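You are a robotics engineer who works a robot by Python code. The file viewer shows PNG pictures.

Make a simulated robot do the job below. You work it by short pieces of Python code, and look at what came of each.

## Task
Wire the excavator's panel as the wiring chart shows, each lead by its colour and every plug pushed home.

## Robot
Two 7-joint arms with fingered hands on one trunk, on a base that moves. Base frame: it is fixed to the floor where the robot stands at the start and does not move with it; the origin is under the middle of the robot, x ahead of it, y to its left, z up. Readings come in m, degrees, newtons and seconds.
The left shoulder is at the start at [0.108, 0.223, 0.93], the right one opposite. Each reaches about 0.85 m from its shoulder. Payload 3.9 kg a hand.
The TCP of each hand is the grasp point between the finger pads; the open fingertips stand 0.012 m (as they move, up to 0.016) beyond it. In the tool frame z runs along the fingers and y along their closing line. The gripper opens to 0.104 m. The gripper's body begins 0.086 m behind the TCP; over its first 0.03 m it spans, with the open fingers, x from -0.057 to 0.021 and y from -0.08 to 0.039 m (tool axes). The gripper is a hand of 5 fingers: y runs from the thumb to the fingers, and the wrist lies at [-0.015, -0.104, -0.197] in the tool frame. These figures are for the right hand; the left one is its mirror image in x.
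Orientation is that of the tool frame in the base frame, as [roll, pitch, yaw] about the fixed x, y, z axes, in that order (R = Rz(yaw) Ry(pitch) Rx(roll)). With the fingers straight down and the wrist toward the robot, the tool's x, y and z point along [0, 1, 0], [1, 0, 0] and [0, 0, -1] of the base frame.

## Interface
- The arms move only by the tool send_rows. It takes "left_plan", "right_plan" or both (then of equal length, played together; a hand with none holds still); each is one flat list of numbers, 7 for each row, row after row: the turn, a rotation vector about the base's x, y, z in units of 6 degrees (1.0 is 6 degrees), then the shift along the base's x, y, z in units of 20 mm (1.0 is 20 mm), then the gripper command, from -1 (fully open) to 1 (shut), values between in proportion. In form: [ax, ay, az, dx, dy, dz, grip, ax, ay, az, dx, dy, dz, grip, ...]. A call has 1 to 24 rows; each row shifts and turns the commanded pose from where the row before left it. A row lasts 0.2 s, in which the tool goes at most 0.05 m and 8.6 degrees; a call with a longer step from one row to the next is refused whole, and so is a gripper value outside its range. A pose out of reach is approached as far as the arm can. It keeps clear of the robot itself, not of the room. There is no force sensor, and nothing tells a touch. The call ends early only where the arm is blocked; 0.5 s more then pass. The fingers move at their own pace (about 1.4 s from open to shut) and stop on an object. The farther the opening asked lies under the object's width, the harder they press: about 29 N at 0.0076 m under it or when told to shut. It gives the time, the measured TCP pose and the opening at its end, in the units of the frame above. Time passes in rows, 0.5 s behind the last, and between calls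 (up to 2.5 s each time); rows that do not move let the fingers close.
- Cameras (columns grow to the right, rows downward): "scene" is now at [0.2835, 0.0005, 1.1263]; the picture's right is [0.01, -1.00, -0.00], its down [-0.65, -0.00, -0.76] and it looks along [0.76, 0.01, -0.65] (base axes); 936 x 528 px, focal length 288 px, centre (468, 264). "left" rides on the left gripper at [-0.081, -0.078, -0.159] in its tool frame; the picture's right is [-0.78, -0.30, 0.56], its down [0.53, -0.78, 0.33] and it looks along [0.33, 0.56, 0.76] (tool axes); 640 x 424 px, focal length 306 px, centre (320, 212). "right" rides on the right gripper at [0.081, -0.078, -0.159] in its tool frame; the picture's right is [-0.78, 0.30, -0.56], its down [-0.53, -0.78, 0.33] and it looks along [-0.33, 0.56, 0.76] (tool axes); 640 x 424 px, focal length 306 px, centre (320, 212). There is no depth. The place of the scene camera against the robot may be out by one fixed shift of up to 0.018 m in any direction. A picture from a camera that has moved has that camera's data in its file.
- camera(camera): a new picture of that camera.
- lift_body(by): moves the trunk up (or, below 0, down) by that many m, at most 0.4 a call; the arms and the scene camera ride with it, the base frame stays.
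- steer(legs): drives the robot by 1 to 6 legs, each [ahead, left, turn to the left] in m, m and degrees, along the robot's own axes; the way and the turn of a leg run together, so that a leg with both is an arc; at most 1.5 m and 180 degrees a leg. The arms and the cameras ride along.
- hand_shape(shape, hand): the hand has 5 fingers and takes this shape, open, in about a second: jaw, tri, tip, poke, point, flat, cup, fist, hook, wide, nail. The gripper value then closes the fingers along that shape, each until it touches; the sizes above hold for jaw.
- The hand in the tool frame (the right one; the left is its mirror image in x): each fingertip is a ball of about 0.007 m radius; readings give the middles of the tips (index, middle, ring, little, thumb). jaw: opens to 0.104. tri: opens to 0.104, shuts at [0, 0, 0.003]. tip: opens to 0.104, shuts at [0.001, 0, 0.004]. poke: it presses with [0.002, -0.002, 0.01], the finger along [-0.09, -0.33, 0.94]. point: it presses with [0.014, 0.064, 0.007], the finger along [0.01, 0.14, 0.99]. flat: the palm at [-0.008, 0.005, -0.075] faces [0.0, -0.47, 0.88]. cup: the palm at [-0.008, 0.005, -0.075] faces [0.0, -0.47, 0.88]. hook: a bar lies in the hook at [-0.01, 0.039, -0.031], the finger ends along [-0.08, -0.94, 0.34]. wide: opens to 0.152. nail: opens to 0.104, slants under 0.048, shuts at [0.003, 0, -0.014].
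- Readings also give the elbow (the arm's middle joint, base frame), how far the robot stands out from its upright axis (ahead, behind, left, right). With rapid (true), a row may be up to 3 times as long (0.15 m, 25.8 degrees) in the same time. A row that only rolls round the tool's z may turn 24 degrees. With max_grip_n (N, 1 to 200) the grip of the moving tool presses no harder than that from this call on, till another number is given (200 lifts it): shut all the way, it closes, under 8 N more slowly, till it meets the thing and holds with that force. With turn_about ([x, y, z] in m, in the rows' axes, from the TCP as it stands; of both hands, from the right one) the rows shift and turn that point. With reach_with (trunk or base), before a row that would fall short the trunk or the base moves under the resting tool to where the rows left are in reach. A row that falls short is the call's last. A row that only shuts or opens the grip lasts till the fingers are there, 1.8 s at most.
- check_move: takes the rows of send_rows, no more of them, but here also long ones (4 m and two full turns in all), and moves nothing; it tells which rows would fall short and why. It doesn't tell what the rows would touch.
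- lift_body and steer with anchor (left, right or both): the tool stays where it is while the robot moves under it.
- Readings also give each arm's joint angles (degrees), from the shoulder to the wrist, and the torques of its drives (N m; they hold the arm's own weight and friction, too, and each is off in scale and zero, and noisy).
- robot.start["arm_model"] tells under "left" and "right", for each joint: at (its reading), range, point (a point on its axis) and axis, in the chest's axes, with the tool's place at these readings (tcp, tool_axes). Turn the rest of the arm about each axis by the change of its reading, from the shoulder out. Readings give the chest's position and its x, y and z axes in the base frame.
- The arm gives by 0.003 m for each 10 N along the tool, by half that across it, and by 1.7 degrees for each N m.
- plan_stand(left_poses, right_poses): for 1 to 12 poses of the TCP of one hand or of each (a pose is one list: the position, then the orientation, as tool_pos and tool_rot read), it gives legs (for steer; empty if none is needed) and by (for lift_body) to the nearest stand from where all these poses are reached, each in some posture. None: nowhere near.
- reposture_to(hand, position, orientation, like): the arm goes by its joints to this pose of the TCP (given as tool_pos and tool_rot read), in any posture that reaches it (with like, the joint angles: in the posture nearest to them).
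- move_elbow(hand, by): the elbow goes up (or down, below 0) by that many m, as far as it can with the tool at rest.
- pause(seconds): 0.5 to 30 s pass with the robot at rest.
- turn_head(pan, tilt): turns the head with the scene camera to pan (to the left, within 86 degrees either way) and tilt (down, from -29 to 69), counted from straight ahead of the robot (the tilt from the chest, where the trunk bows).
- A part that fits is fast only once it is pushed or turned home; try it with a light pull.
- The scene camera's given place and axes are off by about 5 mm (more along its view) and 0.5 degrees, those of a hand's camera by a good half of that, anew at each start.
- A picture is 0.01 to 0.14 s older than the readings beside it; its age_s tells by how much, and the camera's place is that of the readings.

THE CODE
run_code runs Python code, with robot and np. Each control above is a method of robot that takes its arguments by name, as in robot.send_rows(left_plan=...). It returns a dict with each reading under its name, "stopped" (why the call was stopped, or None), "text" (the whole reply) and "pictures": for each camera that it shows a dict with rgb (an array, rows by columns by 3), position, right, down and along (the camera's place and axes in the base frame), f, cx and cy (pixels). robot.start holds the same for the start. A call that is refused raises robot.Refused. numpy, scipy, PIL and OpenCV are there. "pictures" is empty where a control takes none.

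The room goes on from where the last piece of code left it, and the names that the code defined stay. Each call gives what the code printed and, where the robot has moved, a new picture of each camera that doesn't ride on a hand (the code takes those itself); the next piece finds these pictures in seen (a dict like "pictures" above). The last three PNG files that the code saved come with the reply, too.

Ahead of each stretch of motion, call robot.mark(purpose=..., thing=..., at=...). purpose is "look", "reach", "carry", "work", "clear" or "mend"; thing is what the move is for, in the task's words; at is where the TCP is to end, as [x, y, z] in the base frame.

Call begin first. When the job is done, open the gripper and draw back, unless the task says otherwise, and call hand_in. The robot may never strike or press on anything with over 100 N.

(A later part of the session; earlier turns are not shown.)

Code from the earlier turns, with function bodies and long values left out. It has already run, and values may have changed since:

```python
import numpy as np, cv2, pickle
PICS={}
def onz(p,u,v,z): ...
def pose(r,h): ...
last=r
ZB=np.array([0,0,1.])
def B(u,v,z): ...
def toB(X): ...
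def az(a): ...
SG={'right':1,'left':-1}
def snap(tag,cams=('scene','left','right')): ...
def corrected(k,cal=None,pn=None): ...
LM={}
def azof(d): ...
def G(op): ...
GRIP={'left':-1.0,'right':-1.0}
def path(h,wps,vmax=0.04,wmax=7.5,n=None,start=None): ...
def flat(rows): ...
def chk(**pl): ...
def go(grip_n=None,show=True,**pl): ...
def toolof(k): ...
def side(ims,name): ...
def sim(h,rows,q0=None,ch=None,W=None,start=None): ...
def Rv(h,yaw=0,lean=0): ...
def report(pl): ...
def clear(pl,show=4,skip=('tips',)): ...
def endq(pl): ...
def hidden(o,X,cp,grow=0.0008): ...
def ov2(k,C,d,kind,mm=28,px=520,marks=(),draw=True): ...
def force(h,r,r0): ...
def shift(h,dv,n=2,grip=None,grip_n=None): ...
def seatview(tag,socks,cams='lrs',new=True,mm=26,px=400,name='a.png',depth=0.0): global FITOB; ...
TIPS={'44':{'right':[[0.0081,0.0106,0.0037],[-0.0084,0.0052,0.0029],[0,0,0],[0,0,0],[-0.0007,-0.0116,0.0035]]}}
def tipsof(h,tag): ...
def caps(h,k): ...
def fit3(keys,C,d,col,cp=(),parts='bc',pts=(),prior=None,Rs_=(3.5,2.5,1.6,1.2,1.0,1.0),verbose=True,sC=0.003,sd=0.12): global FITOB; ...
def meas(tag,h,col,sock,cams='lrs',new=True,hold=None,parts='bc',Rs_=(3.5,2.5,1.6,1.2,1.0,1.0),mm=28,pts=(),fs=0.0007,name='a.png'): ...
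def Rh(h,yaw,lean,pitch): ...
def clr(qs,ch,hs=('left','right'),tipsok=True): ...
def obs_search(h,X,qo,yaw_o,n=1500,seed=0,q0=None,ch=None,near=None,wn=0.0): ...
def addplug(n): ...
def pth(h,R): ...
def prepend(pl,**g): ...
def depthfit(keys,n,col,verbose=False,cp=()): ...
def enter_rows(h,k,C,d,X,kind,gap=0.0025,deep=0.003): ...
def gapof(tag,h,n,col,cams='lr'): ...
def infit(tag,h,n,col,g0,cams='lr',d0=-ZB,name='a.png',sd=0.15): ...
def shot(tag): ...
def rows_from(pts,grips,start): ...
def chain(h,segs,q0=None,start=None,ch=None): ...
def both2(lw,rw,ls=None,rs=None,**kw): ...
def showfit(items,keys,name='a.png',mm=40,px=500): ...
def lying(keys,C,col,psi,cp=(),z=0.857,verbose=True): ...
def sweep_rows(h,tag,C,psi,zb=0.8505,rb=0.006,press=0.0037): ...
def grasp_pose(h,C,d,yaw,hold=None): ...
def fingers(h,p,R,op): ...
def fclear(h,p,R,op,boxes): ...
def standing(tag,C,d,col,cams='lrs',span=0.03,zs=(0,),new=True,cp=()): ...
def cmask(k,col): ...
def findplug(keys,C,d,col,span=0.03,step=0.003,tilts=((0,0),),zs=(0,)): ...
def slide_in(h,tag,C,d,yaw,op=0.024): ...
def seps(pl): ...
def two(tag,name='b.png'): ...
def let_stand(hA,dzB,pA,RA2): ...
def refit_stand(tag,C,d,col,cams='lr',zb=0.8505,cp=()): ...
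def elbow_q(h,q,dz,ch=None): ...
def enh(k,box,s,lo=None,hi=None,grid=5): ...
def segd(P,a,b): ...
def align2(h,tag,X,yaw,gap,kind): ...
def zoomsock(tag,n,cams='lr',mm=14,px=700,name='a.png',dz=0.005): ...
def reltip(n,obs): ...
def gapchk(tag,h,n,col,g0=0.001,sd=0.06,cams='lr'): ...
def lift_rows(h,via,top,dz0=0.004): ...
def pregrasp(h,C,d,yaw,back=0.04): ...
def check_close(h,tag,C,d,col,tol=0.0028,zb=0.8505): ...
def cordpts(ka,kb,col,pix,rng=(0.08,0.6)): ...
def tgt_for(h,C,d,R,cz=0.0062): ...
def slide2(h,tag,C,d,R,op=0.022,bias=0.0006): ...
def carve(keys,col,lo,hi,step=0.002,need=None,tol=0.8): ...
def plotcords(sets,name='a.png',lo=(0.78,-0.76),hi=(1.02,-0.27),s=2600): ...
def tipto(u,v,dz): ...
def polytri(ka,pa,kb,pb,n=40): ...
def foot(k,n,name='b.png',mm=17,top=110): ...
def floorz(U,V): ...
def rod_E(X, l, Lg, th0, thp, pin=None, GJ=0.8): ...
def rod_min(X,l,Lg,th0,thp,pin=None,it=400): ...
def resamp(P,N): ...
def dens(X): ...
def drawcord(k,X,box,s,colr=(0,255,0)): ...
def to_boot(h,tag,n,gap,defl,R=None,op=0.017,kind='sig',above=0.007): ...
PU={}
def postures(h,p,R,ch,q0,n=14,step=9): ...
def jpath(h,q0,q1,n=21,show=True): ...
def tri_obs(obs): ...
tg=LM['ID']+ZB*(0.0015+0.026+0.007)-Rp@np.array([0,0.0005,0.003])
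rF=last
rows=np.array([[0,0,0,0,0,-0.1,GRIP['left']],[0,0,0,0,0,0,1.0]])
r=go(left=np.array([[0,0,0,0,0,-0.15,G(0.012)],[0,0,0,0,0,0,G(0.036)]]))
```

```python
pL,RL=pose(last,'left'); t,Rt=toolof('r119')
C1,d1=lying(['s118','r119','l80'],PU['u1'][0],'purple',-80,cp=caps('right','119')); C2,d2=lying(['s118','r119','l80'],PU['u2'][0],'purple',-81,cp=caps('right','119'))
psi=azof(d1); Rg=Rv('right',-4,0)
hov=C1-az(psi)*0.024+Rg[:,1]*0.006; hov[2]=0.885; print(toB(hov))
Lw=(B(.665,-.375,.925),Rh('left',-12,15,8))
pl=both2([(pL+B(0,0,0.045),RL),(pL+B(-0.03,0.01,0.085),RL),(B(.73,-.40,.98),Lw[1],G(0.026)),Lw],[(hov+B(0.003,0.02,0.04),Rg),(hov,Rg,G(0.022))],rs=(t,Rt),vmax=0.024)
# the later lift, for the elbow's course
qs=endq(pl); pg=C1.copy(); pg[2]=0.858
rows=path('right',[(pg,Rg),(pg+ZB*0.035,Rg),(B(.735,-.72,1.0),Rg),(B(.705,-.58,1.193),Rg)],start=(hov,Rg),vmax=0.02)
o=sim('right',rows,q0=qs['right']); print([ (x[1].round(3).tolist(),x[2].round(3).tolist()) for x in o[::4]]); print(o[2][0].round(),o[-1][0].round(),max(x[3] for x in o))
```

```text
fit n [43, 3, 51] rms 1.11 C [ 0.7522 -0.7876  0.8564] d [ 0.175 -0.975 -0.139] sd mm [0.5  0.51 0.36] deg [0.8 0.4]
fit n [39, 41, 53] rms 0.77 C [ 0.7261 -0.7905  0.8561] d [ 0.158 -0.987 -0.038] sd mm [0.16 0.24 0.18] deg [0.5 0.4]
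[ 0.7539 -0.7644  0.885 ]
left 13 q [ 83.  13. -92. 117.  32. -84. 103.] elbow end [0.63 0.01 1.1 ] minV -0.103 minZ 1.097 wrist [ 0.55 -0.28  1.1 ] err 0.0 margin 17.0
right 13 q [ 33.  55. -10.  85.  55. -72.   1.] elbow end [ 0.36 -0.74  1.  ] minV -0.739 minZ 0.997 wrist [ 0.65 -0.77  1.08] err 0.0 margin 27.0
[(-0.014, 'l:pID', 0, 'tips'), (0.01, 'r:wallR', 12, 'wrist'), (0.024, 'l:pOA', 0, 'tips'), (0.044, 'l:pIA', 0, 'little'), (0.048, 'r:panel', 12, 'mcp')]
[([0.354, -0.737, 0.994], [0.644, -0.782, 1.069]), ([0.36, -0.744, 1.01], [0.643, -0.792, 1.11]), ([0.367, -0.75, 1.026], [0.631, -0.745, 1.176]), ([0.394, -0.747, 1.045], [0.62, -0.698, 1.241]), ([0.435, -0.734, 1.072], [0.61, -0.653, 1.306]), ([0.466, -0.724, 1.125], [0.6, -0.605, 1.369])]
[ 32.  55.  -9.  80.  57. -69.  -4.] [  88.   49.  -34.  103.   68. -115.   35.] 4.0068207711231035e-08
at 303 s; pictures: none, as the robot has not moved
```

```python
c=corrected('r119')
enh('r119',(220,160,360,310),6).save('a.png')
for nm,uv,z in [('bat FL',(237,252),0.8866),('bat FR',(304,278),0.8866),('bat BL',(271,176),0.8866),('bat BR',(328,203),0.8866),('board FR',(302,292),0.862)]:
    print(nm,toB(onz(c,*uv,z)).round(4))
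```

```text
bat FL [ 0.7891 -0.6841  0.8866]
bat FR [ 0.7926 -0.7554  0.8866]
bat BL [ 0.8793 -0.6876  0.8866]
bat BR [ 0.8864 -0.7608  0.8866]
board FR [ 0.7869 -0.7698  0.862 ]
at 303 s; pictures: a.png
```

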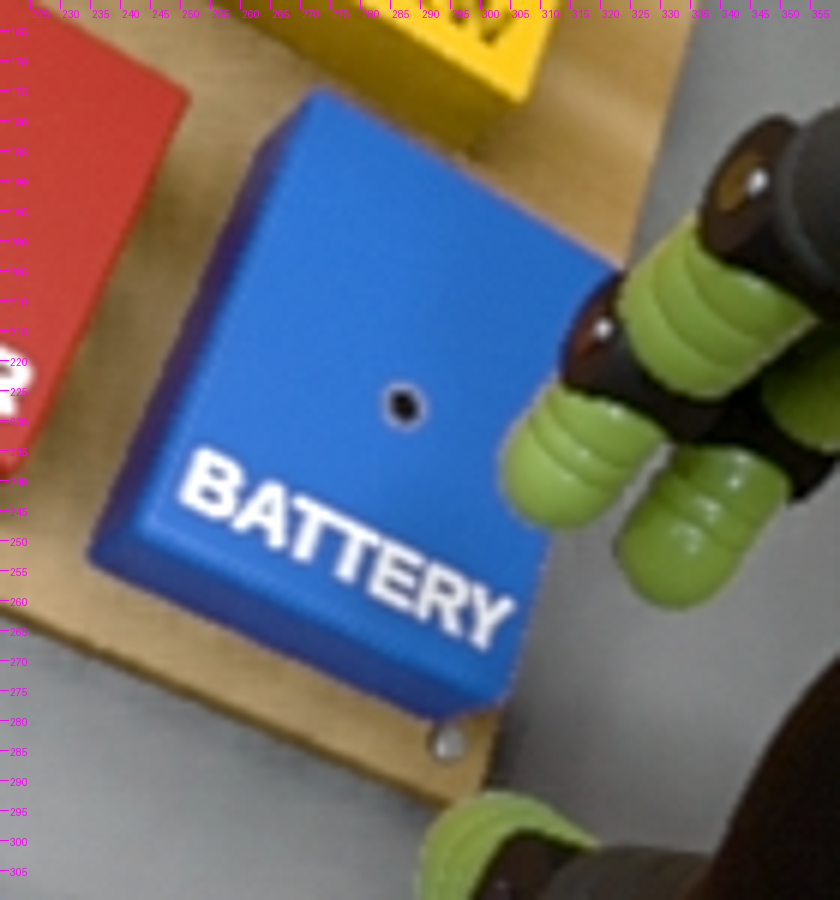

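```python
def sweep2(h,tag,C,psi,y0,y1,zb=0.8505,rb=0.006,press=0.0037,boxes=None,t0=None):
    t,R=toolof(h[0]+tag) if t0 is None else t0; f=az(psi); n=az(psi+90); n=n if n@az(y1)>0 else -n
    th=np.array([0,-0.018,0.0]) if t0 is not None else np.array(last[h+'_fingertips'][4])*[1,1,0]; e=0.0066-rb; up=press+0.001; z=zb+0.0107-press; w=[]
    for a,b,dz,yw,v in [(-.024,-.0118,up+.007,y0,.014),(-.024,-.0118,up,y0,.007),(-.022,-.0205+e,up,y0,.006),(0,-.0172+e,up-.0005,y1,.008),(0,-.0172+e,0,y1,.005)]:
        Rr=Rv(h,yw,0); p=np.array(C)+f*a+n*b-Rr@th; p[2]=z+dz; w.append((p,Rr,None,v))
        if boxes: print(toB(p).round(4),{k:round(float(min(np.linalg.norm(np.maximum(0,np.maximum(np.array(lo)-toB(x),toB(x)-np.array(hi))))-r_ for x,r_ in fingers(h,p+ZB*max(0,press-dz),Rr,0.022)+[(p+Rr@np.array([0.008*SG[h],0.043,-0.028]),0.0105)])),4) for k,(lo,hi) in boxes.items()})
    return path(h,w,start=(t,R),wmax=5),w
BX={'bat':([.7926,-.7554,.85],[.886,-.685,.8866]),'board':([.7869,-.7698,.85],[1,-.28,.862])}
Cu=C1.copy(); psi=-80
_,w=sweep2('right','119',Cu,psi,-17,-2,boxes=BX,t0=(t,Rt))
hov=w[0][0].copy(); hov[2]=0.888; Rg=w[0][1]
pl=both2([(pL+B(0,0,0.045),RL),(pL+B(-0.03,0.01,0.085),RL),(B(.73,-.40,.98),Lw[1],G(0.026)),Lw],[(hov+B(0.0,0.012,0.045),Rg),(hov,Rg,G(0.022))],rs=(t,Rt),vmax=0.024)
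txt=robot.check_move(left_plan=flat(pl['left']),right_plan=flat(pl['right']))['text']; print(txt[:40])
if txt.startswith('every'):
    robot.mark(purpose='reach',thing='purple lead plug',at=hov.tolist())
    r=go(**pl); print(r['stands out']); shot('124'); two('124')
    C1,d1=lying(['s124','r124','l124'],C1,'purple',-80,cp=caps('right','124')); a_=ov2('r124',C1,d1,'sig',mm=45,px=560)
    C2,d2=lying(['s124','r124','l124'],C2,'purple',-81,cp=caps('right','124'))
    side([a_,ov2('l124',LM['ID']+ZB*0.013,-ZB,'sig',mm=26,px=560),ov2('l124',LM['ID']+ZB*0.013,-ZB,'sig',mm=26,px=560,draw=False)],'a.png')
```

```text
[ 0.7536 -0.7713  0.8692] {'bat': 0.0093, 'board': 0.0053}
[ 0.7536 -0.7713  0.8622] {'bat': 0.0092, 'board': 0.0007}
[ 0.7459 -0.7747  0.8622] {'bat': 0.0142, 'board': 0.0074}
[ 0.7538 -0.7911  0.8617] {'bat': 0.0189, 'board': 0.0088}
[ 0.7538 -0.7911  0.8575] {'bat': 0.0187, 'board': 0.0087}
left 13 q [ 83.  13. -92. 117.  32. -84. 103.] elbow end [0.63 0.01 1.1 ] minV -0.103 minZ 1.097 wrist [ 0.55 -0.28  1.1 ] err 0.0 margin 17.0
right 13 q [ 33.  54. -11.  88.  46. -74.  17.] elbow end [ 0.36 -0.74  0.99] minV -0.741 minZ 0.995 wrist [ 0.65 -0.75  1.09] err 0.0 margin 27.0
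[(-0.014, 'l:pID', 0, 'tips'), (0.009, 'r:wallR', 12, 'little'), (0.024, 'l:pOA', 0, 'tips'), (0.044, 'l:pIA', 0, 'little'), (0.054, 'r:panel', 12, 'mcp')]
every row is in reach
left fingertips at
t 307.1 stopped None base [0.322, -0.1488, 12.6] chest [0.3078, -0.1537, 1.1577]
  left [0.7469, -0.1598, 0.9248] [171.6, 14.9, 93.4] open 0.025 q [82.1, 13.1, -91.8, 116.6, 31.9, -83.4, 103.3] elbow [0.5974, 0.1984, 1.0949]
  right [0.9493, -0.5101, 0.8881] [-179.9, 0.1, 90.5] open 0.0238 q [32.6, 54.1, -10.7, 87.4, 45.8, -73.9, 15.9] elbow [0.5636, -0.5922, 0.9977]
[0.589, 0.382, 0.334, 0.558]
fit n [11, 43, 19] rms 0.75 C [ 0.7515 -0.7857  0.8563] d [ 0.152 -0.988  0.013] sd mm [0.16 0.2  0.3 ] deg [0.6 0.6]
fit n [44, 8, 4] rms 0.74 C [ 0.7245 -0.7884  0.857 ] d [ 0.088 -0.996 -0.002] sd mm [0.52 0.8  0.44] deg [1.  0.9]
at 307 s; pictures: scene, b.png, a.png
```

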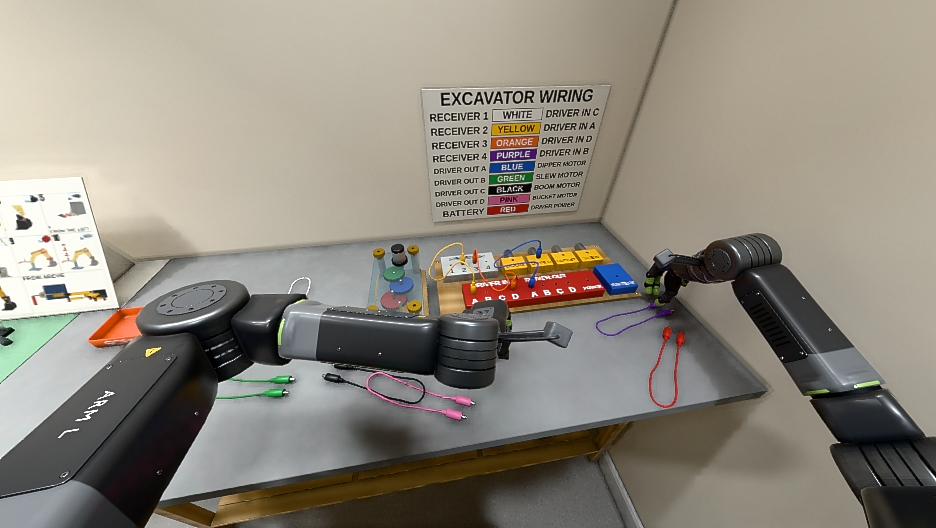

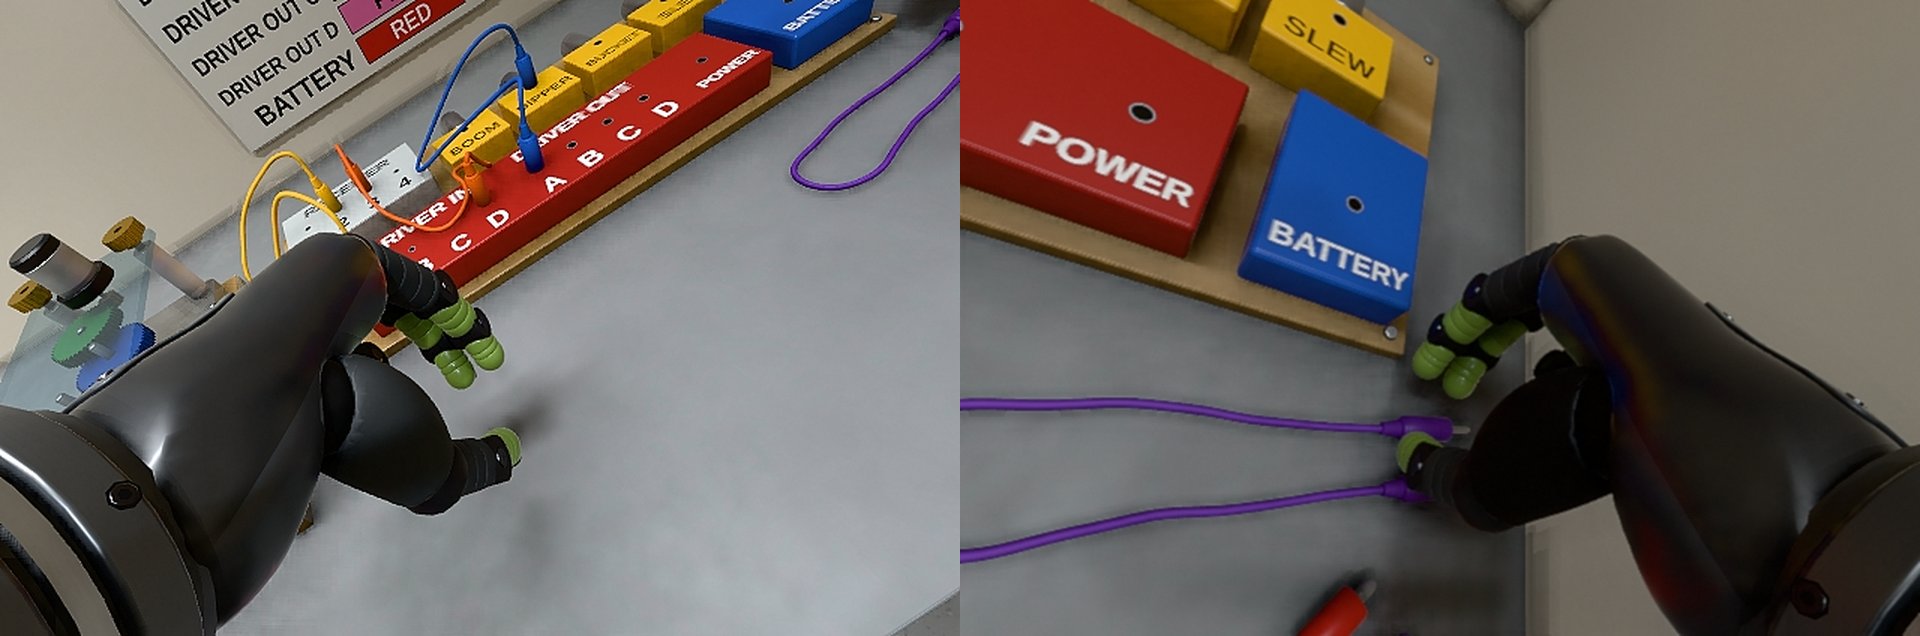

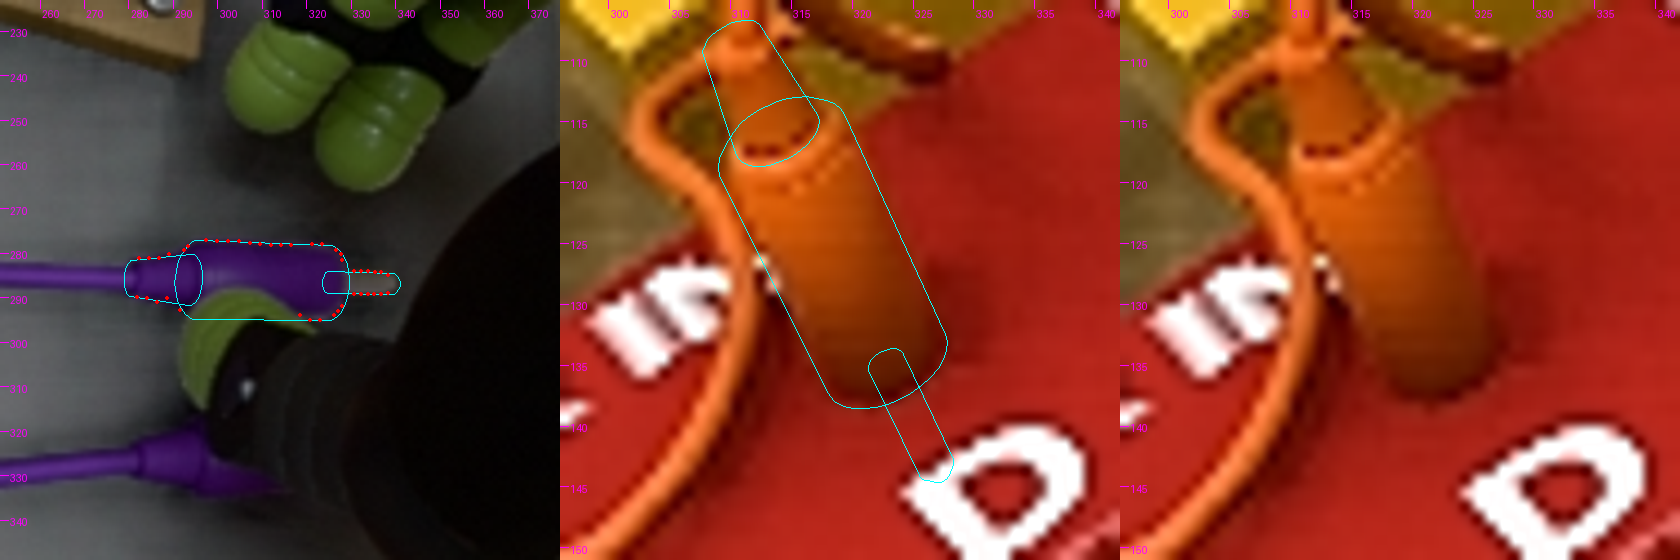

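```python
psi=azof(d1); rows,w=sweep2('right','124',C1,psi,-17,-5,boxes=BX); pl={'right':rows}; report(pl); clear(pl)
r0=last; r=go(**pl); print(force('right',r,r0),r['stands out'])
shot('125'); Cc,dc=lying(['r125'],C1,'purple',psi,cp=caps('right','125')); t,Rt=toolof('r125'); print(Rt.T@(Cc-t),Rt.T@dc,toB(t))
side([ov2('r125',Cc,dc,'sig',mm=45,px=600),enh('s125',(630,270,710,340),8.5)],'a.png')
```

```text
[ 0.7545 -0.769   0.8692] {'bat': 0.007, 'board': 0.0048}
[ 0.7545 -0.769   0.8622] {'bat': 0.0068, 'board': -0.0002}
[ 0.7468 -0.7722  0.8622] {'bat': 0.0116, 'board': 0.0061}
[ 0.7541 -0.7895  0.8617] {'bat': 0.0196, 'board': 0.0082}
[ 0.7541 -0.7895  0.8575] {'bat': 0.0194, 'board': 0.0081}
right 8 q [ 32.  54. -10.  78.  56. -67.  -4.] elbow end [ 0.35 -0.74  0.99] minV -0.737 minZ 0.986 wrist [ 0.64 -0.8   1.06] err 0.0 margin 42.0
[(-0.013, 'r:wallR', 7, 'wrist'), (0.03, 'r:panel', 2, 'mcp'), (0.05, 'r:bench', 7, 'mcp'), (0.205, 'r:pOA', 2, 'cam')]
t 309.2 stopped None base [0.322, -0.1488, 12.6] chest [0.3079, -0.1522, 1.1589]
  right [0.9558, -0.5269, 0.8603] [179.8, -0.1, 102.0] open 0.0218 q [32.3, 54.4, -10.5, 78.5, 56.1, -67.1, -3.1] elbow [0.561, -0.5902, 0.9988]
(array([-1.2,  0.8,  7.2]), array([-3.04, -1.44, -2.63, -1.88, -0.11, -0.5 , -0.13])) [0.594, 0.383, 0.335, 0.573]
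fit n [50] rms 0.79 C [ 0.7516 -0.7854  0.8566] d [ 0.138 -0.99   0.009] sd mm [0.25 0.2  0.45] deg [0.7 0.6]
[ 0.0031 -0.0034  0.0055] [-0.973   0.2305 -0.0079] [ 0.7548 -0.7888  0.8621]
at 309 s; pictures: scene, a.png
```

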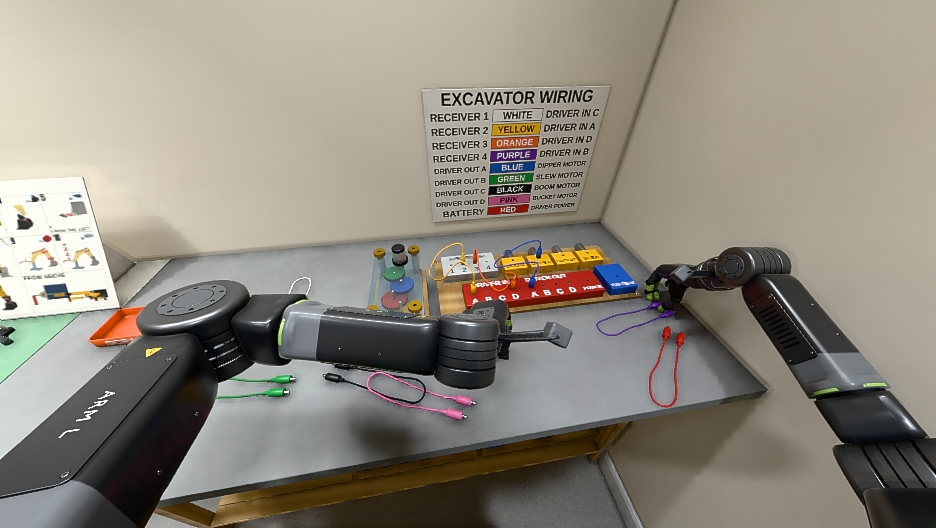

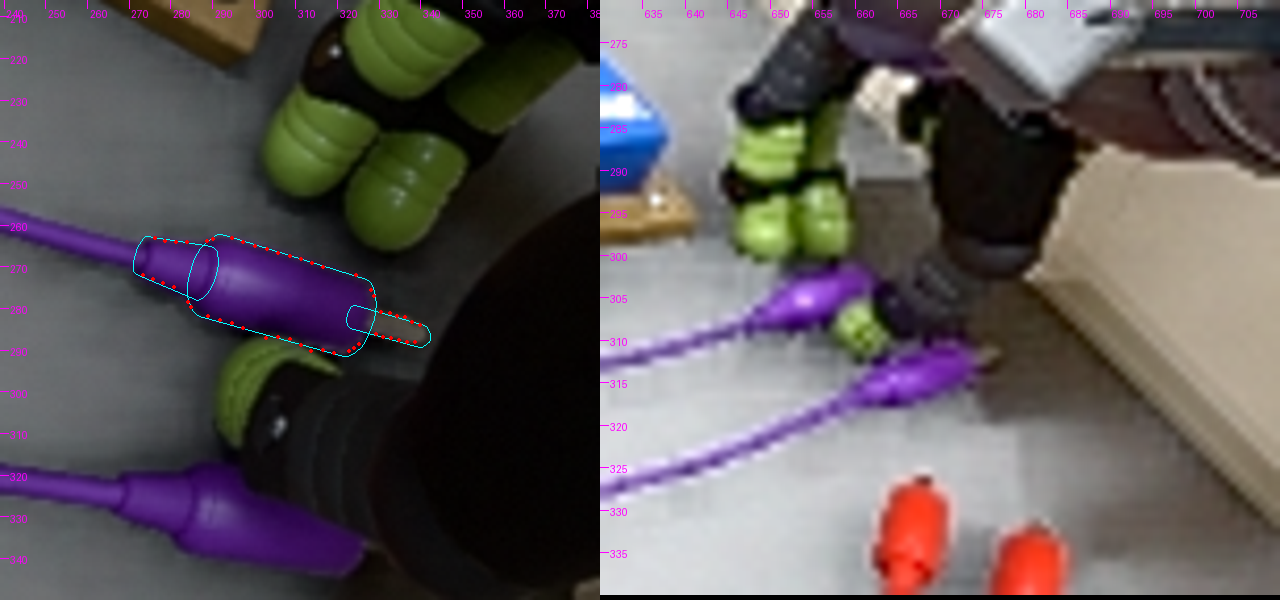

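```python
sh=Rt[:,0]*0.0035
rows=np.zeros((4,7)); rows[:,6]=GRIP['right']; rows[0,3:6]=(ZB*0.005+sh*0.3)/0.02; rows[1,3:6]=sh*0.7/0.02; rows[2,3:6]=-ZB*0.0045/0.02; rows[3,6]=1
r=go(grip_n=7,right=rows); print(force('right',r,r0),np.array(r['right_fingertips'])[[0,1,4]].tolist())
shot('126'); t,Rt=toolof('r126'); Cc,dc=lying(['r126'],t+Rt@np.array([0,0,0.005]),'purple',-93,cp=caps('right','126')); print(Rt.T@(Cc-t),Rt.T@dc,toB(t))
side([ov2('r126',Cc,dc,'sig',mm=45,px=600),enh('s126',(630,270,710,340),8.5)],'a.png')
```

```text
t 310.7 stopped None base [0.322, -0.1488, 12.6] chest [0.3074, -0.1523, 1.1589]
  right [0.9544, -0.5242, 0.8624] [-179.9, 0.0, 102.0] open 0.0073 q [32.3, 54.3, -10.6, 79.1, 55.7, -67.4, -2.4] elbow [0.5617, -0.5961, 0.9967]
(array([-1.9,  0.5,  7.5]), array([-3.02, -1.63, -2.87, -1.72,  0.14, -0.2 , -0.01])) [[0.0085, 0.0098, 0.0038], [-0.0087, 0.0103, 0.0037], [-0.0007, -0.0166, 0.0044]]
fit n [27] rms 1.23 C [ 0.7523 -0.7844  0.8568] d [ 0.073 -0.997  0.   ] sd mm [0.27 0.29 0.48] deg [0.8 0.7]
[ 0.001  -0.0015  0.0064] [-0.9857  0.1685  0.0003] [ 0.7537 -0.7856  0.8631]
at 311 s; pictures: scene, a.png
```

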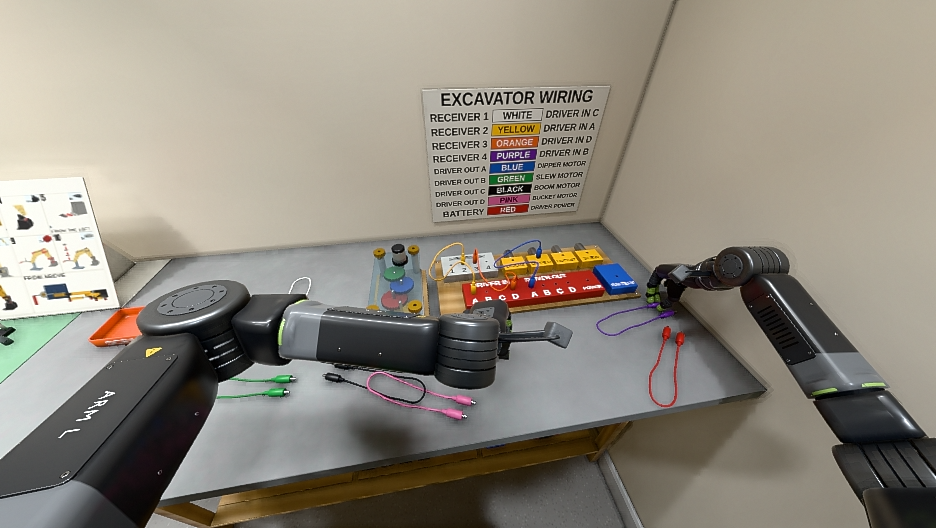

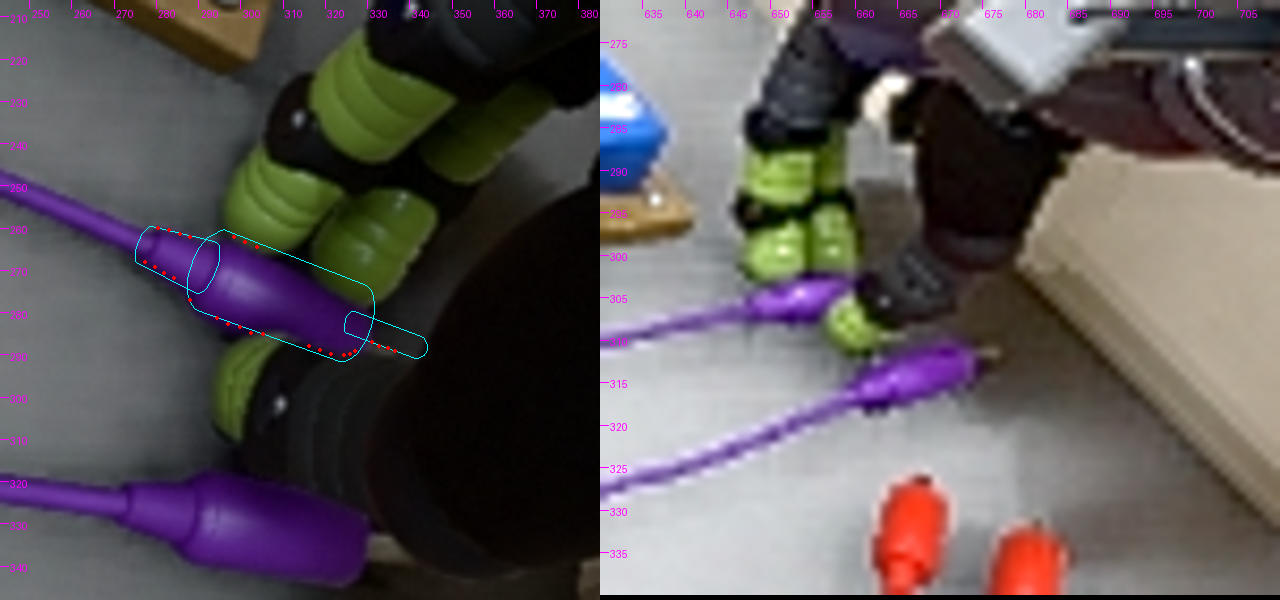

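```python
for tg_ in list(TIPS):
    for h in ('left','right'):
        if h[0]+tg_ in PICS:
            t_,R_=toolof(h[0]+tg_)
            if t_[2]<0.868 or (t_[2]>1.15): print(tg_,h,toB(t_).round(4),np.array(TIPS[tg_][h])[[0,1,4]].tolist())
```

```text
62 right [ 0.7008 -0.4954  1.1933] [[0.0084, 0.0081, 0.0042], [-0.0081, 0.007, 0.0046], [0.0011, -0.0143, 0.003]]
63 right [ 0.6596 -0.4962  1.1943] [[0.0084, 0.0081, 0.0042], [-0.0089, 0.0055, 0.0041], [0.0012, -0.0152, 0.0043]]
81 left [ 0.6968 -0.5225  0.8627] [[-0.0089, 0.0183, 0.004], [0.0091, 0.0182, 0.0039], [-0.0007, -0.0196, 0.0027]]
83 left [ 0.7762 -0.3342  1.1908] [[-0.0085, 0.008, 0.0035], [0.0088, 0.0076, 0.0043], [-0.0014, -0.014, 0.0046]]
84 left [ 0.7763 -0.3343  1.1906] [[-0.0093, 0.007, 0.004], [0.0089, 0.0064, 0.0043], [-0.0026, -0.0151, 0.0041]]
87 left [ 0.7763 -0.3343  1.1905] [[-0.0093, 0.007, 0.004], [0.0089, 0.0064, 0.0043], [-0.0004, -0.015, 0.004]]
88 left [ 0.7762 -0.3343  1.1907] [[-0.0093, 0.007, 0.004], [0.0089, 0.0064, 0.0043], [-0.0004, -0.015, 0.004]]
89 left [ 0.7763 -0.3343  1.1906] [[-0.0093, 0.007, 0.004], [0.0089, 0.0064, 0.0043], [-0.0004, -0.015, 0.004]]
125 right [ 0.7548 -0.7888  0.8621] [[0.0091, 0.0175, 0.0042], [-0.0088, 0.0181, 0.0023], [0.0008, -0.0188, 0.0033]]
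126 right [ 0.7537 -0.7856  0.8631] [[0.0085, 0.0098, 0.0038], [-0.0087, 0.0103, 0.0037], [-0.0007, -0.0166, 0.0044]]
at 311 s; pictures: none, as the robot has not moved
```

```python
p0,R0=pose(last,'right')
top=B(.70,-.585,1.193)
a=np.zeros((5,7)); a[:,5]=np.array([2.5,2.5,4,7,8])/20; a[:,6]=1
pA=p0+ZB*(0.024-0.0045)
b=path('right',[(B(.745,-.765,.93),R0,1,0.016),(B(.725,-.69,1.05),R0,1,0.02),(top,Rv('right',-5,5),1,0.02)],start=(pA,R0)); b[:,6]=1
pl={'right':np.vstack([a,b])}; report(pl); clear(pl); print(len(b))
print(robot.check_move(right_plan=flat(np.vstack([a.sum(0,keepdims=True)*[1,1,1,1,1,1,0.2],b])[:24]))['text'][:60])
robot.mark(purpose='carry',thing='purple lead',at=top.tolist())
r=go(right=a); T=np.array(r['right_fingertips'])[[0,1,4]]; print(T.tolist()); snap('127',('right',))
enh('r127',(240,210,380,340),5).save('a.png')
```

```text
right 26 q [  85.   49.  -28.  102.   69. -115.   36.] elbow end [ 0.47 -0.72  1.14] minV -0.749 minZ 0.998 wrist [ 0.59 -0.61  1.4 ] err 0.0 margin 0.0
[(-0.009, 'r:wallR', 0, 'wrist'), (0.038, 'r:panel', 0, 'mcp'), (0.06, 'r:bench', 0, 'mcp'), (0.189, 'arms', 22, ('cam', 'ua'))]
21
every row is in reach
right fingertips at the last pose, as 
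t 312.3 stopped None base [0.3221, -0.1488, 12.6] chest [0.3092, -0.1524, 1.1576]
  right [0.9554, -0.5236, 0.8808] [180.0, 0.0, 101.9] open 0.0039 q [33.8, 55.2, -10.4, 80.6, 56.1, -69.8, -1.4] elbow [0.5629, -0.5971, 1.0011]
[[0.0085, 0.0077, 0.0041], [-0.0088, 0.0084, 0.0042], [-0.0007, -0.0139, 0.0031]]
at 312 s; pictures: scene, a.png
```

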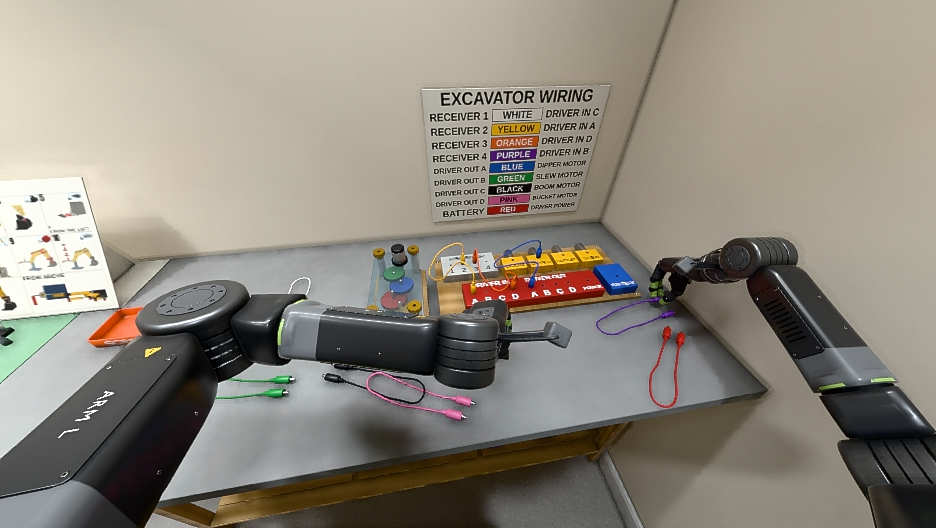

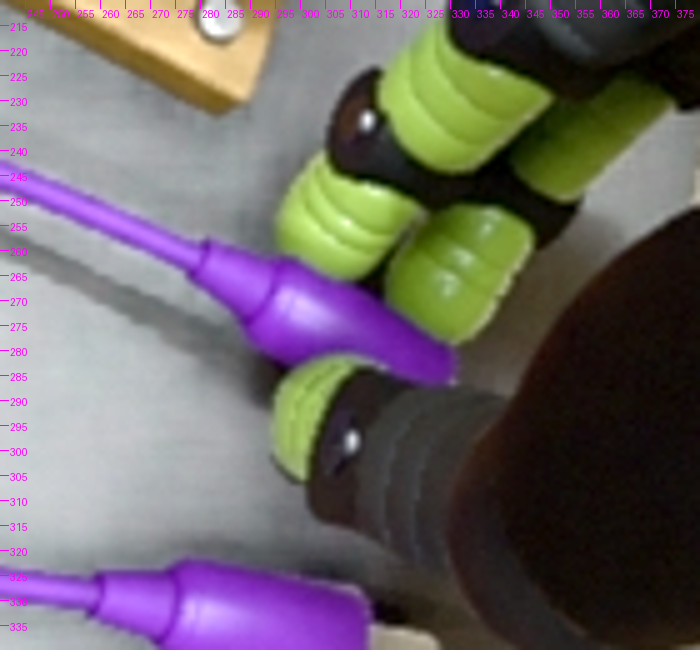

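```python
r=go(right=b); print(np.array(r['right_fingertips'])[[0,1,4]].tolist(),r['stands out'])
shot('128'); two('128')
```

```text
t 317.0 stopped None base [0.322, -0.1488, 12.6] chest [0.3098, -0.152, 1.1568]
  right [0.8443, -0.3491, 1.1932] [179.6, -4.9, 102.5] open 0.0028 q [93.8, 57.6, -44.2, 103.0, 77.3, -104.7, 39.2] elbow [0.6362, -0.5831, 1.1726]
[[0.0085, 0.0077, 0.0041], [-0.0088, 0.0084, 0.0042], [-0.0011, -0.0141, 0.0035]] [0.516, 0.382, 0.334, 0.573]
at 317 s; pictures: scene, b.png
```

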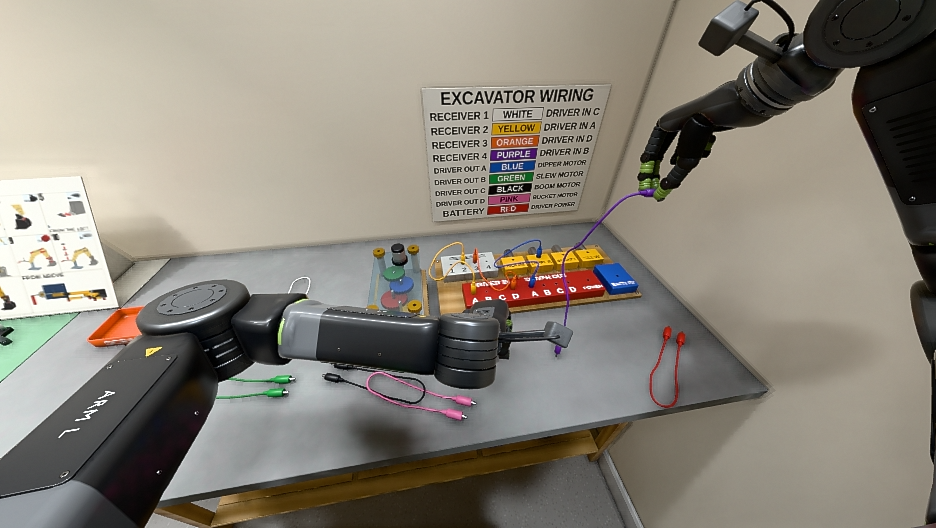

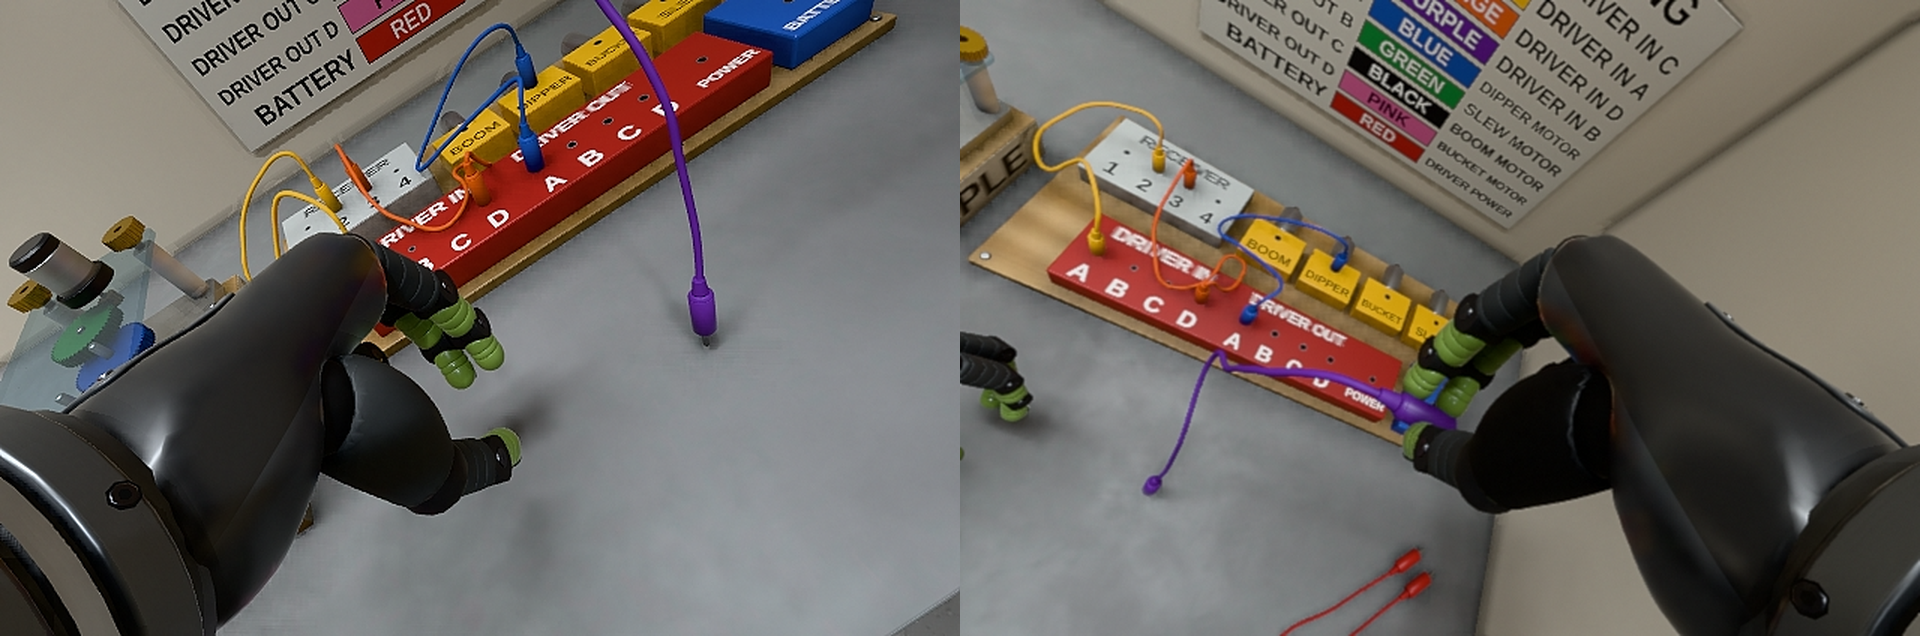

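```python
shot('129')
Xg=tri_obs([('l129',469,208),('r129',128.5,324)])
Cs,ds=standing('129',Xg,-ZB,'purple',cams='lr',span=0.015,new=False)
print(toB(Cs),toB(ds))
ca=corrected('l129')
polytri('l129',[(466,180),(461,140),(452,95),(440,55),(420,22)],'r129',[(134,312),(145,295),(155,270),(165,248),(172,237),(178,246),(215,246),(250,252),(285,262)])
```

```text
[ 0.6674 -0.4923  0.8753] [('l129', [0.32, 0.03]), ('r129', [-0.05, -0.17])]
coarse 1.74 [ 0.6684 -0.4913  0.8753] [ 0.  0. -1.]
fit n [54, 38] rms 0.77 C [ 0.6678 -0.4919  0.8755] d [-0.145  0.048 -0.988] sd mm [0.11 0.05 0.24] deg [0.5 0.2]
tip z 0.8486 tilt 8.8
[ 0.6678 -0.4919  0.8755] [-0.1445  0.0482 -0.9883]
(466, 180) []
(461, 140) [[0.6754, -0.4939, 0.0534]]
(452, 95) [[0.6837, -0.4959, 0.0823]]
(440, 55) [[0.6925, -0.4969, 0.104], [0.8025, -0.5811, 0.0253]]
(420, 22) [[0.7048, -0.4957, 0.1202], [0.7731, -0.5431, 0.0826]]
at 317 s; pictures: a.png
```

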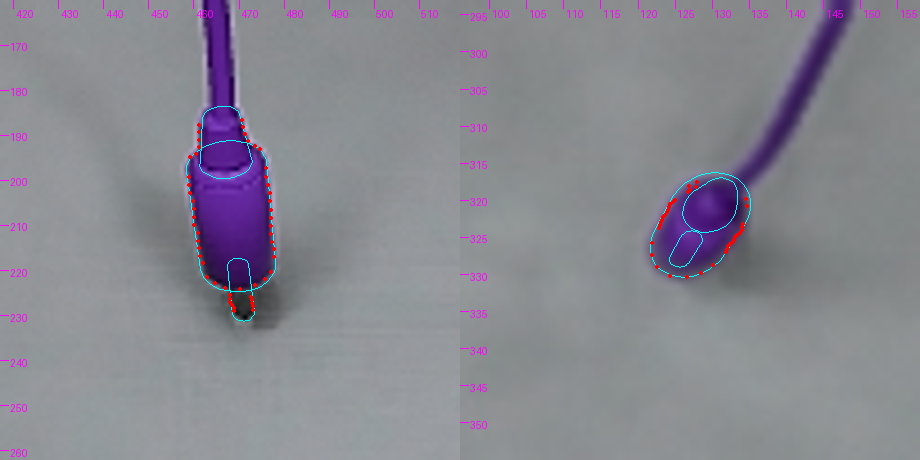

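```python
Cs,ds=refit_stand('129',Cs,ds,'purple')
RB=Rh('left',8,16,-3); tg=tgt_for('left',Cs,ds,RB); bdir=-RB[:,0]*SG['left']; bdir=bdir-ZB*bdir[2]
t,Rt=toolof('l129'); pre=tg+bdir*0.036+ZB*0.008
rows=path('left',[(pre,RB,G(0.024))],vmax=0.02,start=(t,Rt)); pl={'left':rows}; report(pl); clear(pl)
robot.mark(purpose='reach',thing='purple lead, second plug',at=tg.tolist())
r=go(**pl)
Cs,ds=standing('130',Cs,ds,'purple',cams='lr',span=0.01); Cs,ds=refit_stand('130',Cs,ds,'purple'); print(toB(Cs),toB(ds))
```

```text
fit n [54, 37] rms 0.87 C [ 0.6678 -0.4919  0.8756] d [-0.146  0.05  -0.988] sd mm [0.11 0.05 0.23] deg [0.5 0.2]
in-hand dir [ 0.34 -0.09  0.94]
left 6 q [ 77.  -7. -89.  93.  37. -93. 115.] elbow end [ 0.61 -0.1   1.07] minV -0.103 minZ 1.066 wrist [ 0.56 -0.4   1.08] err 0.0 margin 16.0
[(0.066, 'l:gear', 5, 'elbow'), (0.078, 'l:bench', 5, 'mcp'), (0.101, 'l:panel', 5, 'mcp'), (0.111, 'l:pID', 4, 'fing')]
t 318.5 stopped None base [0.322, -0.1488, 12.6] chest [0.3097, -0.1537, 1.1573]
  left [0.7678, -0.2385, 0.8904] [-176.9, 15.7, 116.1] open 0.0243 q [76.5, -6.6, -88.3, 93.1, 36.6, -93.6, 114.7] elbow [0.6126, 0.088, 1.065]
coarse 1.86 [ 0.6678 -0.4919  0.8756] [ 0.15  0.05 -0.99]
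fit n [40, 36] rms 0.89 C [ 0.6673 -0.4917  0.8765] d [-0.151  0.057 -0.987] sd mm [0.22 0.11 0.73] deg [0.5 0.4]
tip z 0.8497 tilt 9.3
fit n [41, 36] rms 0.9 C [ 0.6671 -0.4917  0.8774] d [-0.147  0.056 -0.988] sd mm [0.16 0.07 0.42] deg [0.5 0.4]
[ 0.6671 -0.4917  0.8774] [-0.1471  0.0564 -0.9875]
at 319 s; pictures: scene, a.png
```

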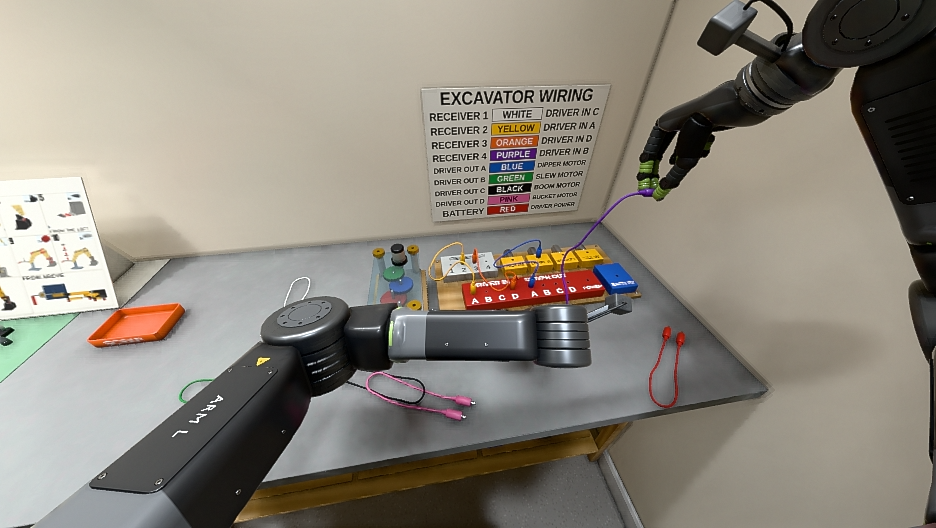

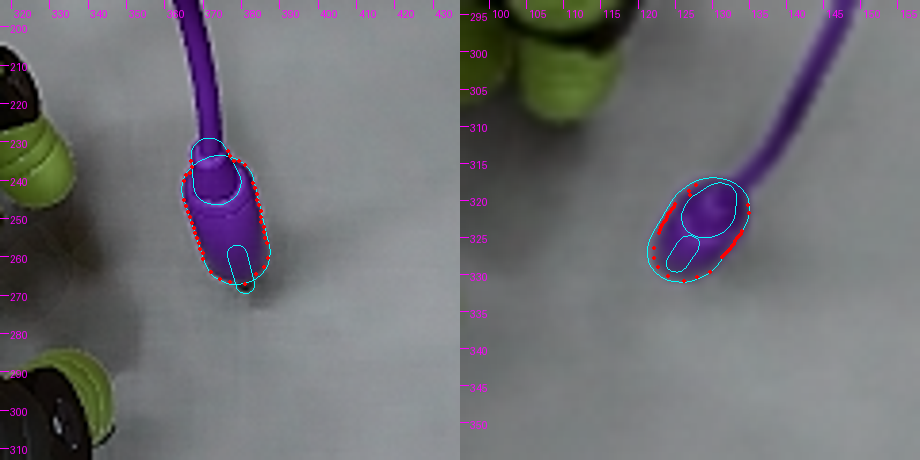

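```python
rows,tg=slide2('left','130',Cs,ds,RB,bias=0.001)
r=go(left=rows)
ok,Cc,dc=check_close('left','131',Cs,ds,'purple'); print(ok)
```

```text
in-hand dir [ 0.35 -0.09  0.93]
left 5 q [ 76. -12. -89.  84.  36. -91. 113.] elbow end [ 0.6  -0.14  1.07] minV -0.135 minZ 1.064 wrist [ 0.56 -0.44  1.07] err 0.0 margin 11.0
[(0.066, 'l:gear', 0, 'elbow'), (0.071, 'l:bench', 3, 'mcp'), (0.093, 'l:panel', 4, 'mcp'), (0.106, 'l:pOA', 4, 'fing')]
t 319.9 stopped None base [0.322, -0.1488, 12.6] chest [0.3101, -0.1537, 1.1605]
  left [0.7838, -0.2691, 0.8823] [-177.0, 15.9, 116.0] open 0.0224 q [76.2, -12.3, -89.3, 83.8, 36.1, -90.1, 113.2] elbow [0.6116, 0.0537, 1.067]
coarse 0.9 [ 0.6701 -0.4907  0.8774] [-0.15  0.06 -0.99]
fit n [36] rms 0.92 C [ 0.6674 -0.4917  0.8774] d [-0.121  0.041 -0.992] sd mm [0.26 0.26 0.65] deg [0.8 1.2]
at the fingertips [-0.  -0.4] centre z 0.0049 [ 0.33 -0.07  0.94]
t 321.4 stopped None base [0.322, -0.1488, 12.6] chest [0.3101, -0.1537, 1.1605]
  left [0.7836, -0.2692, 0.8824] [-177.0, 15.9, 116.0] open 0.0051 q [76.2, -12.3, -89.3, 83.8, 36.1, -90.1, 113.2] elbow [0.6116, 0.0537, 1.067]
[[-0.007, 0.007, 0.0041], [0.0093, 0.0086, 0.0048], [-0.0016, -0.01, 0.0023]]
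True
at 321 s; pictures: scene, a.png
```

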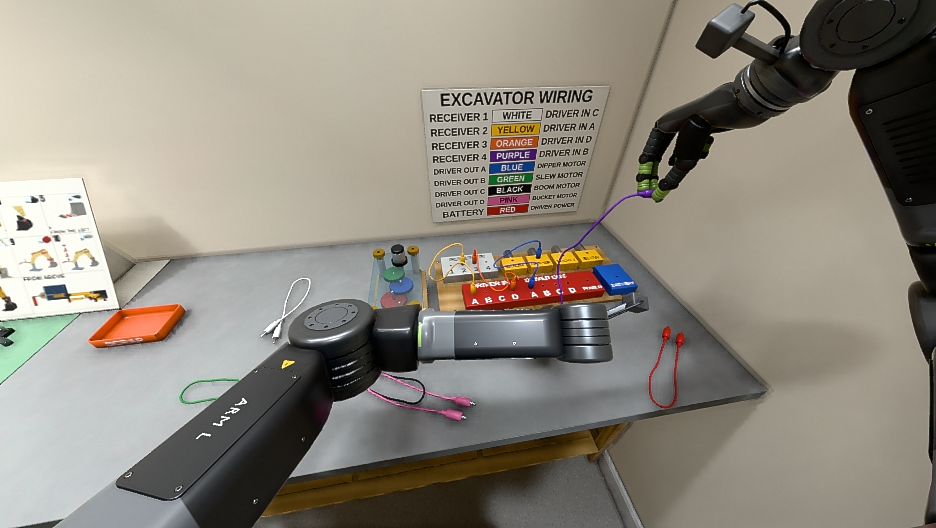

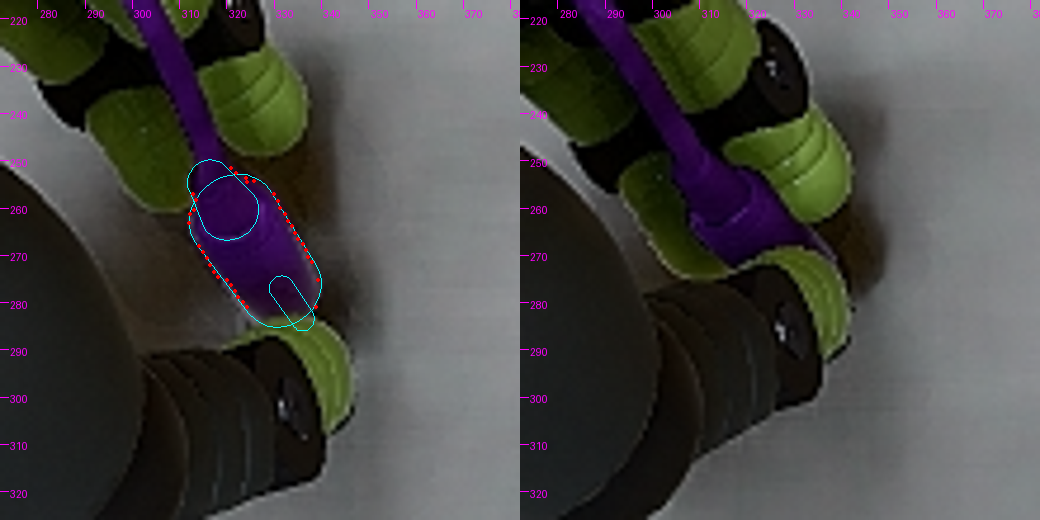

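```python
p0,RA=pose(last,'right'); pl0,Rl0=pose(last,'left'); RB2=Rv('left',-5,12); RA2=Rv('right',-5,0)
lw=[(pl0+B(-0.005,0.03,0.035),Rl0),(B(0.67,-0.35,0.99),RB2),(B(0.66,-0.305,1.07),RB2),(B(0.665,-0.322,1.09),RB2,None,0.005)]
rw=[(B(0.715,-0.575,1.13),RA),(B(0.735,-0.545,1.03),RA2),(B(0.715,-0.515,0.94),RA2),(B(0.668,-0.47,0.877),RA2)]
pl=both2(lw,rw,vmax=0.019); seps(pl); print([x[1].round(3).tolist() for x in sim('right',pl['right'])][::3]); c_=chk(**pl)
```

```text
left 21 q [  96.   16.  -69.  115.   62. -102.   95.] elbow end [0.63 0.02 1.18] minV -0.129 minZ 1.072 wrist [ 0.57 -0.26  1.28] err 0.0 margin 12.0
right 21 q [ 56.  55. -65. 130.  36. -84.  68.] elbow end [ 0.41 -0.74  1.04] minV -0.755 minZ 1.043 wrist [ 0.56 -0.48  1.08] err 0.0 margin 12.0
[(0.022, 'r:wallR', 3, 'elbow'), (0.044, 'arms', 9, ('cam', 'cam')), (0.057, 'l:gear', 9, 'little'), (0.07, 'r:pOA', 15, 'fing'), (0.072, 'r:bench', 20, 'mcp')]
sep [0.31, 0.29, 0.26, 0.25, 0.23, 0.22, 0.21, 0.21, 0.21, 0.21, 0.21, 0.22, 0.23, 0.25, 0.25, 0.26, 0.26, 0.26, 0.26, 0.26, 0.26]
zL [0.89, 0.91, 0.92, 0.93, 0.94, 0.95, 0.96, 0.97, 0.98, 0.99, 1.0, 1.02, 1.04, 1.06, 1.07, 1.08, 1.08, 1.09, 1.09, 1.09, 1.09]
zR [1.18, 1.17, 1.15, 1.13, 1.11, 1.1, 1.08, 1.06, 1.05, 1.03, 1.01, 1.0, 0.98, 0.96, 0.95, 0.93, 0.92, 0.91, 0.89, 0.88, 0.88]
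[[0.43, -0.749, 1.17], [0.42, -0.755, 1.147], [0.423, -0.752, 1.129], [0.429, -0.746, 1.111], [0.422, -0.746, 1.091], [0.415, -0.745, 1.072], [0.411, -0.74, 1.053]]
every row is in reach
left fingertips at the last pose, as now bent (base frame): [[0.739, -0.115, 1.088], [0.737, -0.098, 1.084], [0.716, -0.073, 1.142], [0.713, -0.061, 1.147], [0.721, -0.111, 1.088]]
right fingertips at the last pose, as now bent (base frame): [[0.782, -0.238, 0.873], [0.787, -0.256, 0.873], [0.778, -0.274, 0.943], [0.781, -0.286, 0.948], [0.764, -0.253, 0.873]]
at 321 s; pictures: scene
```

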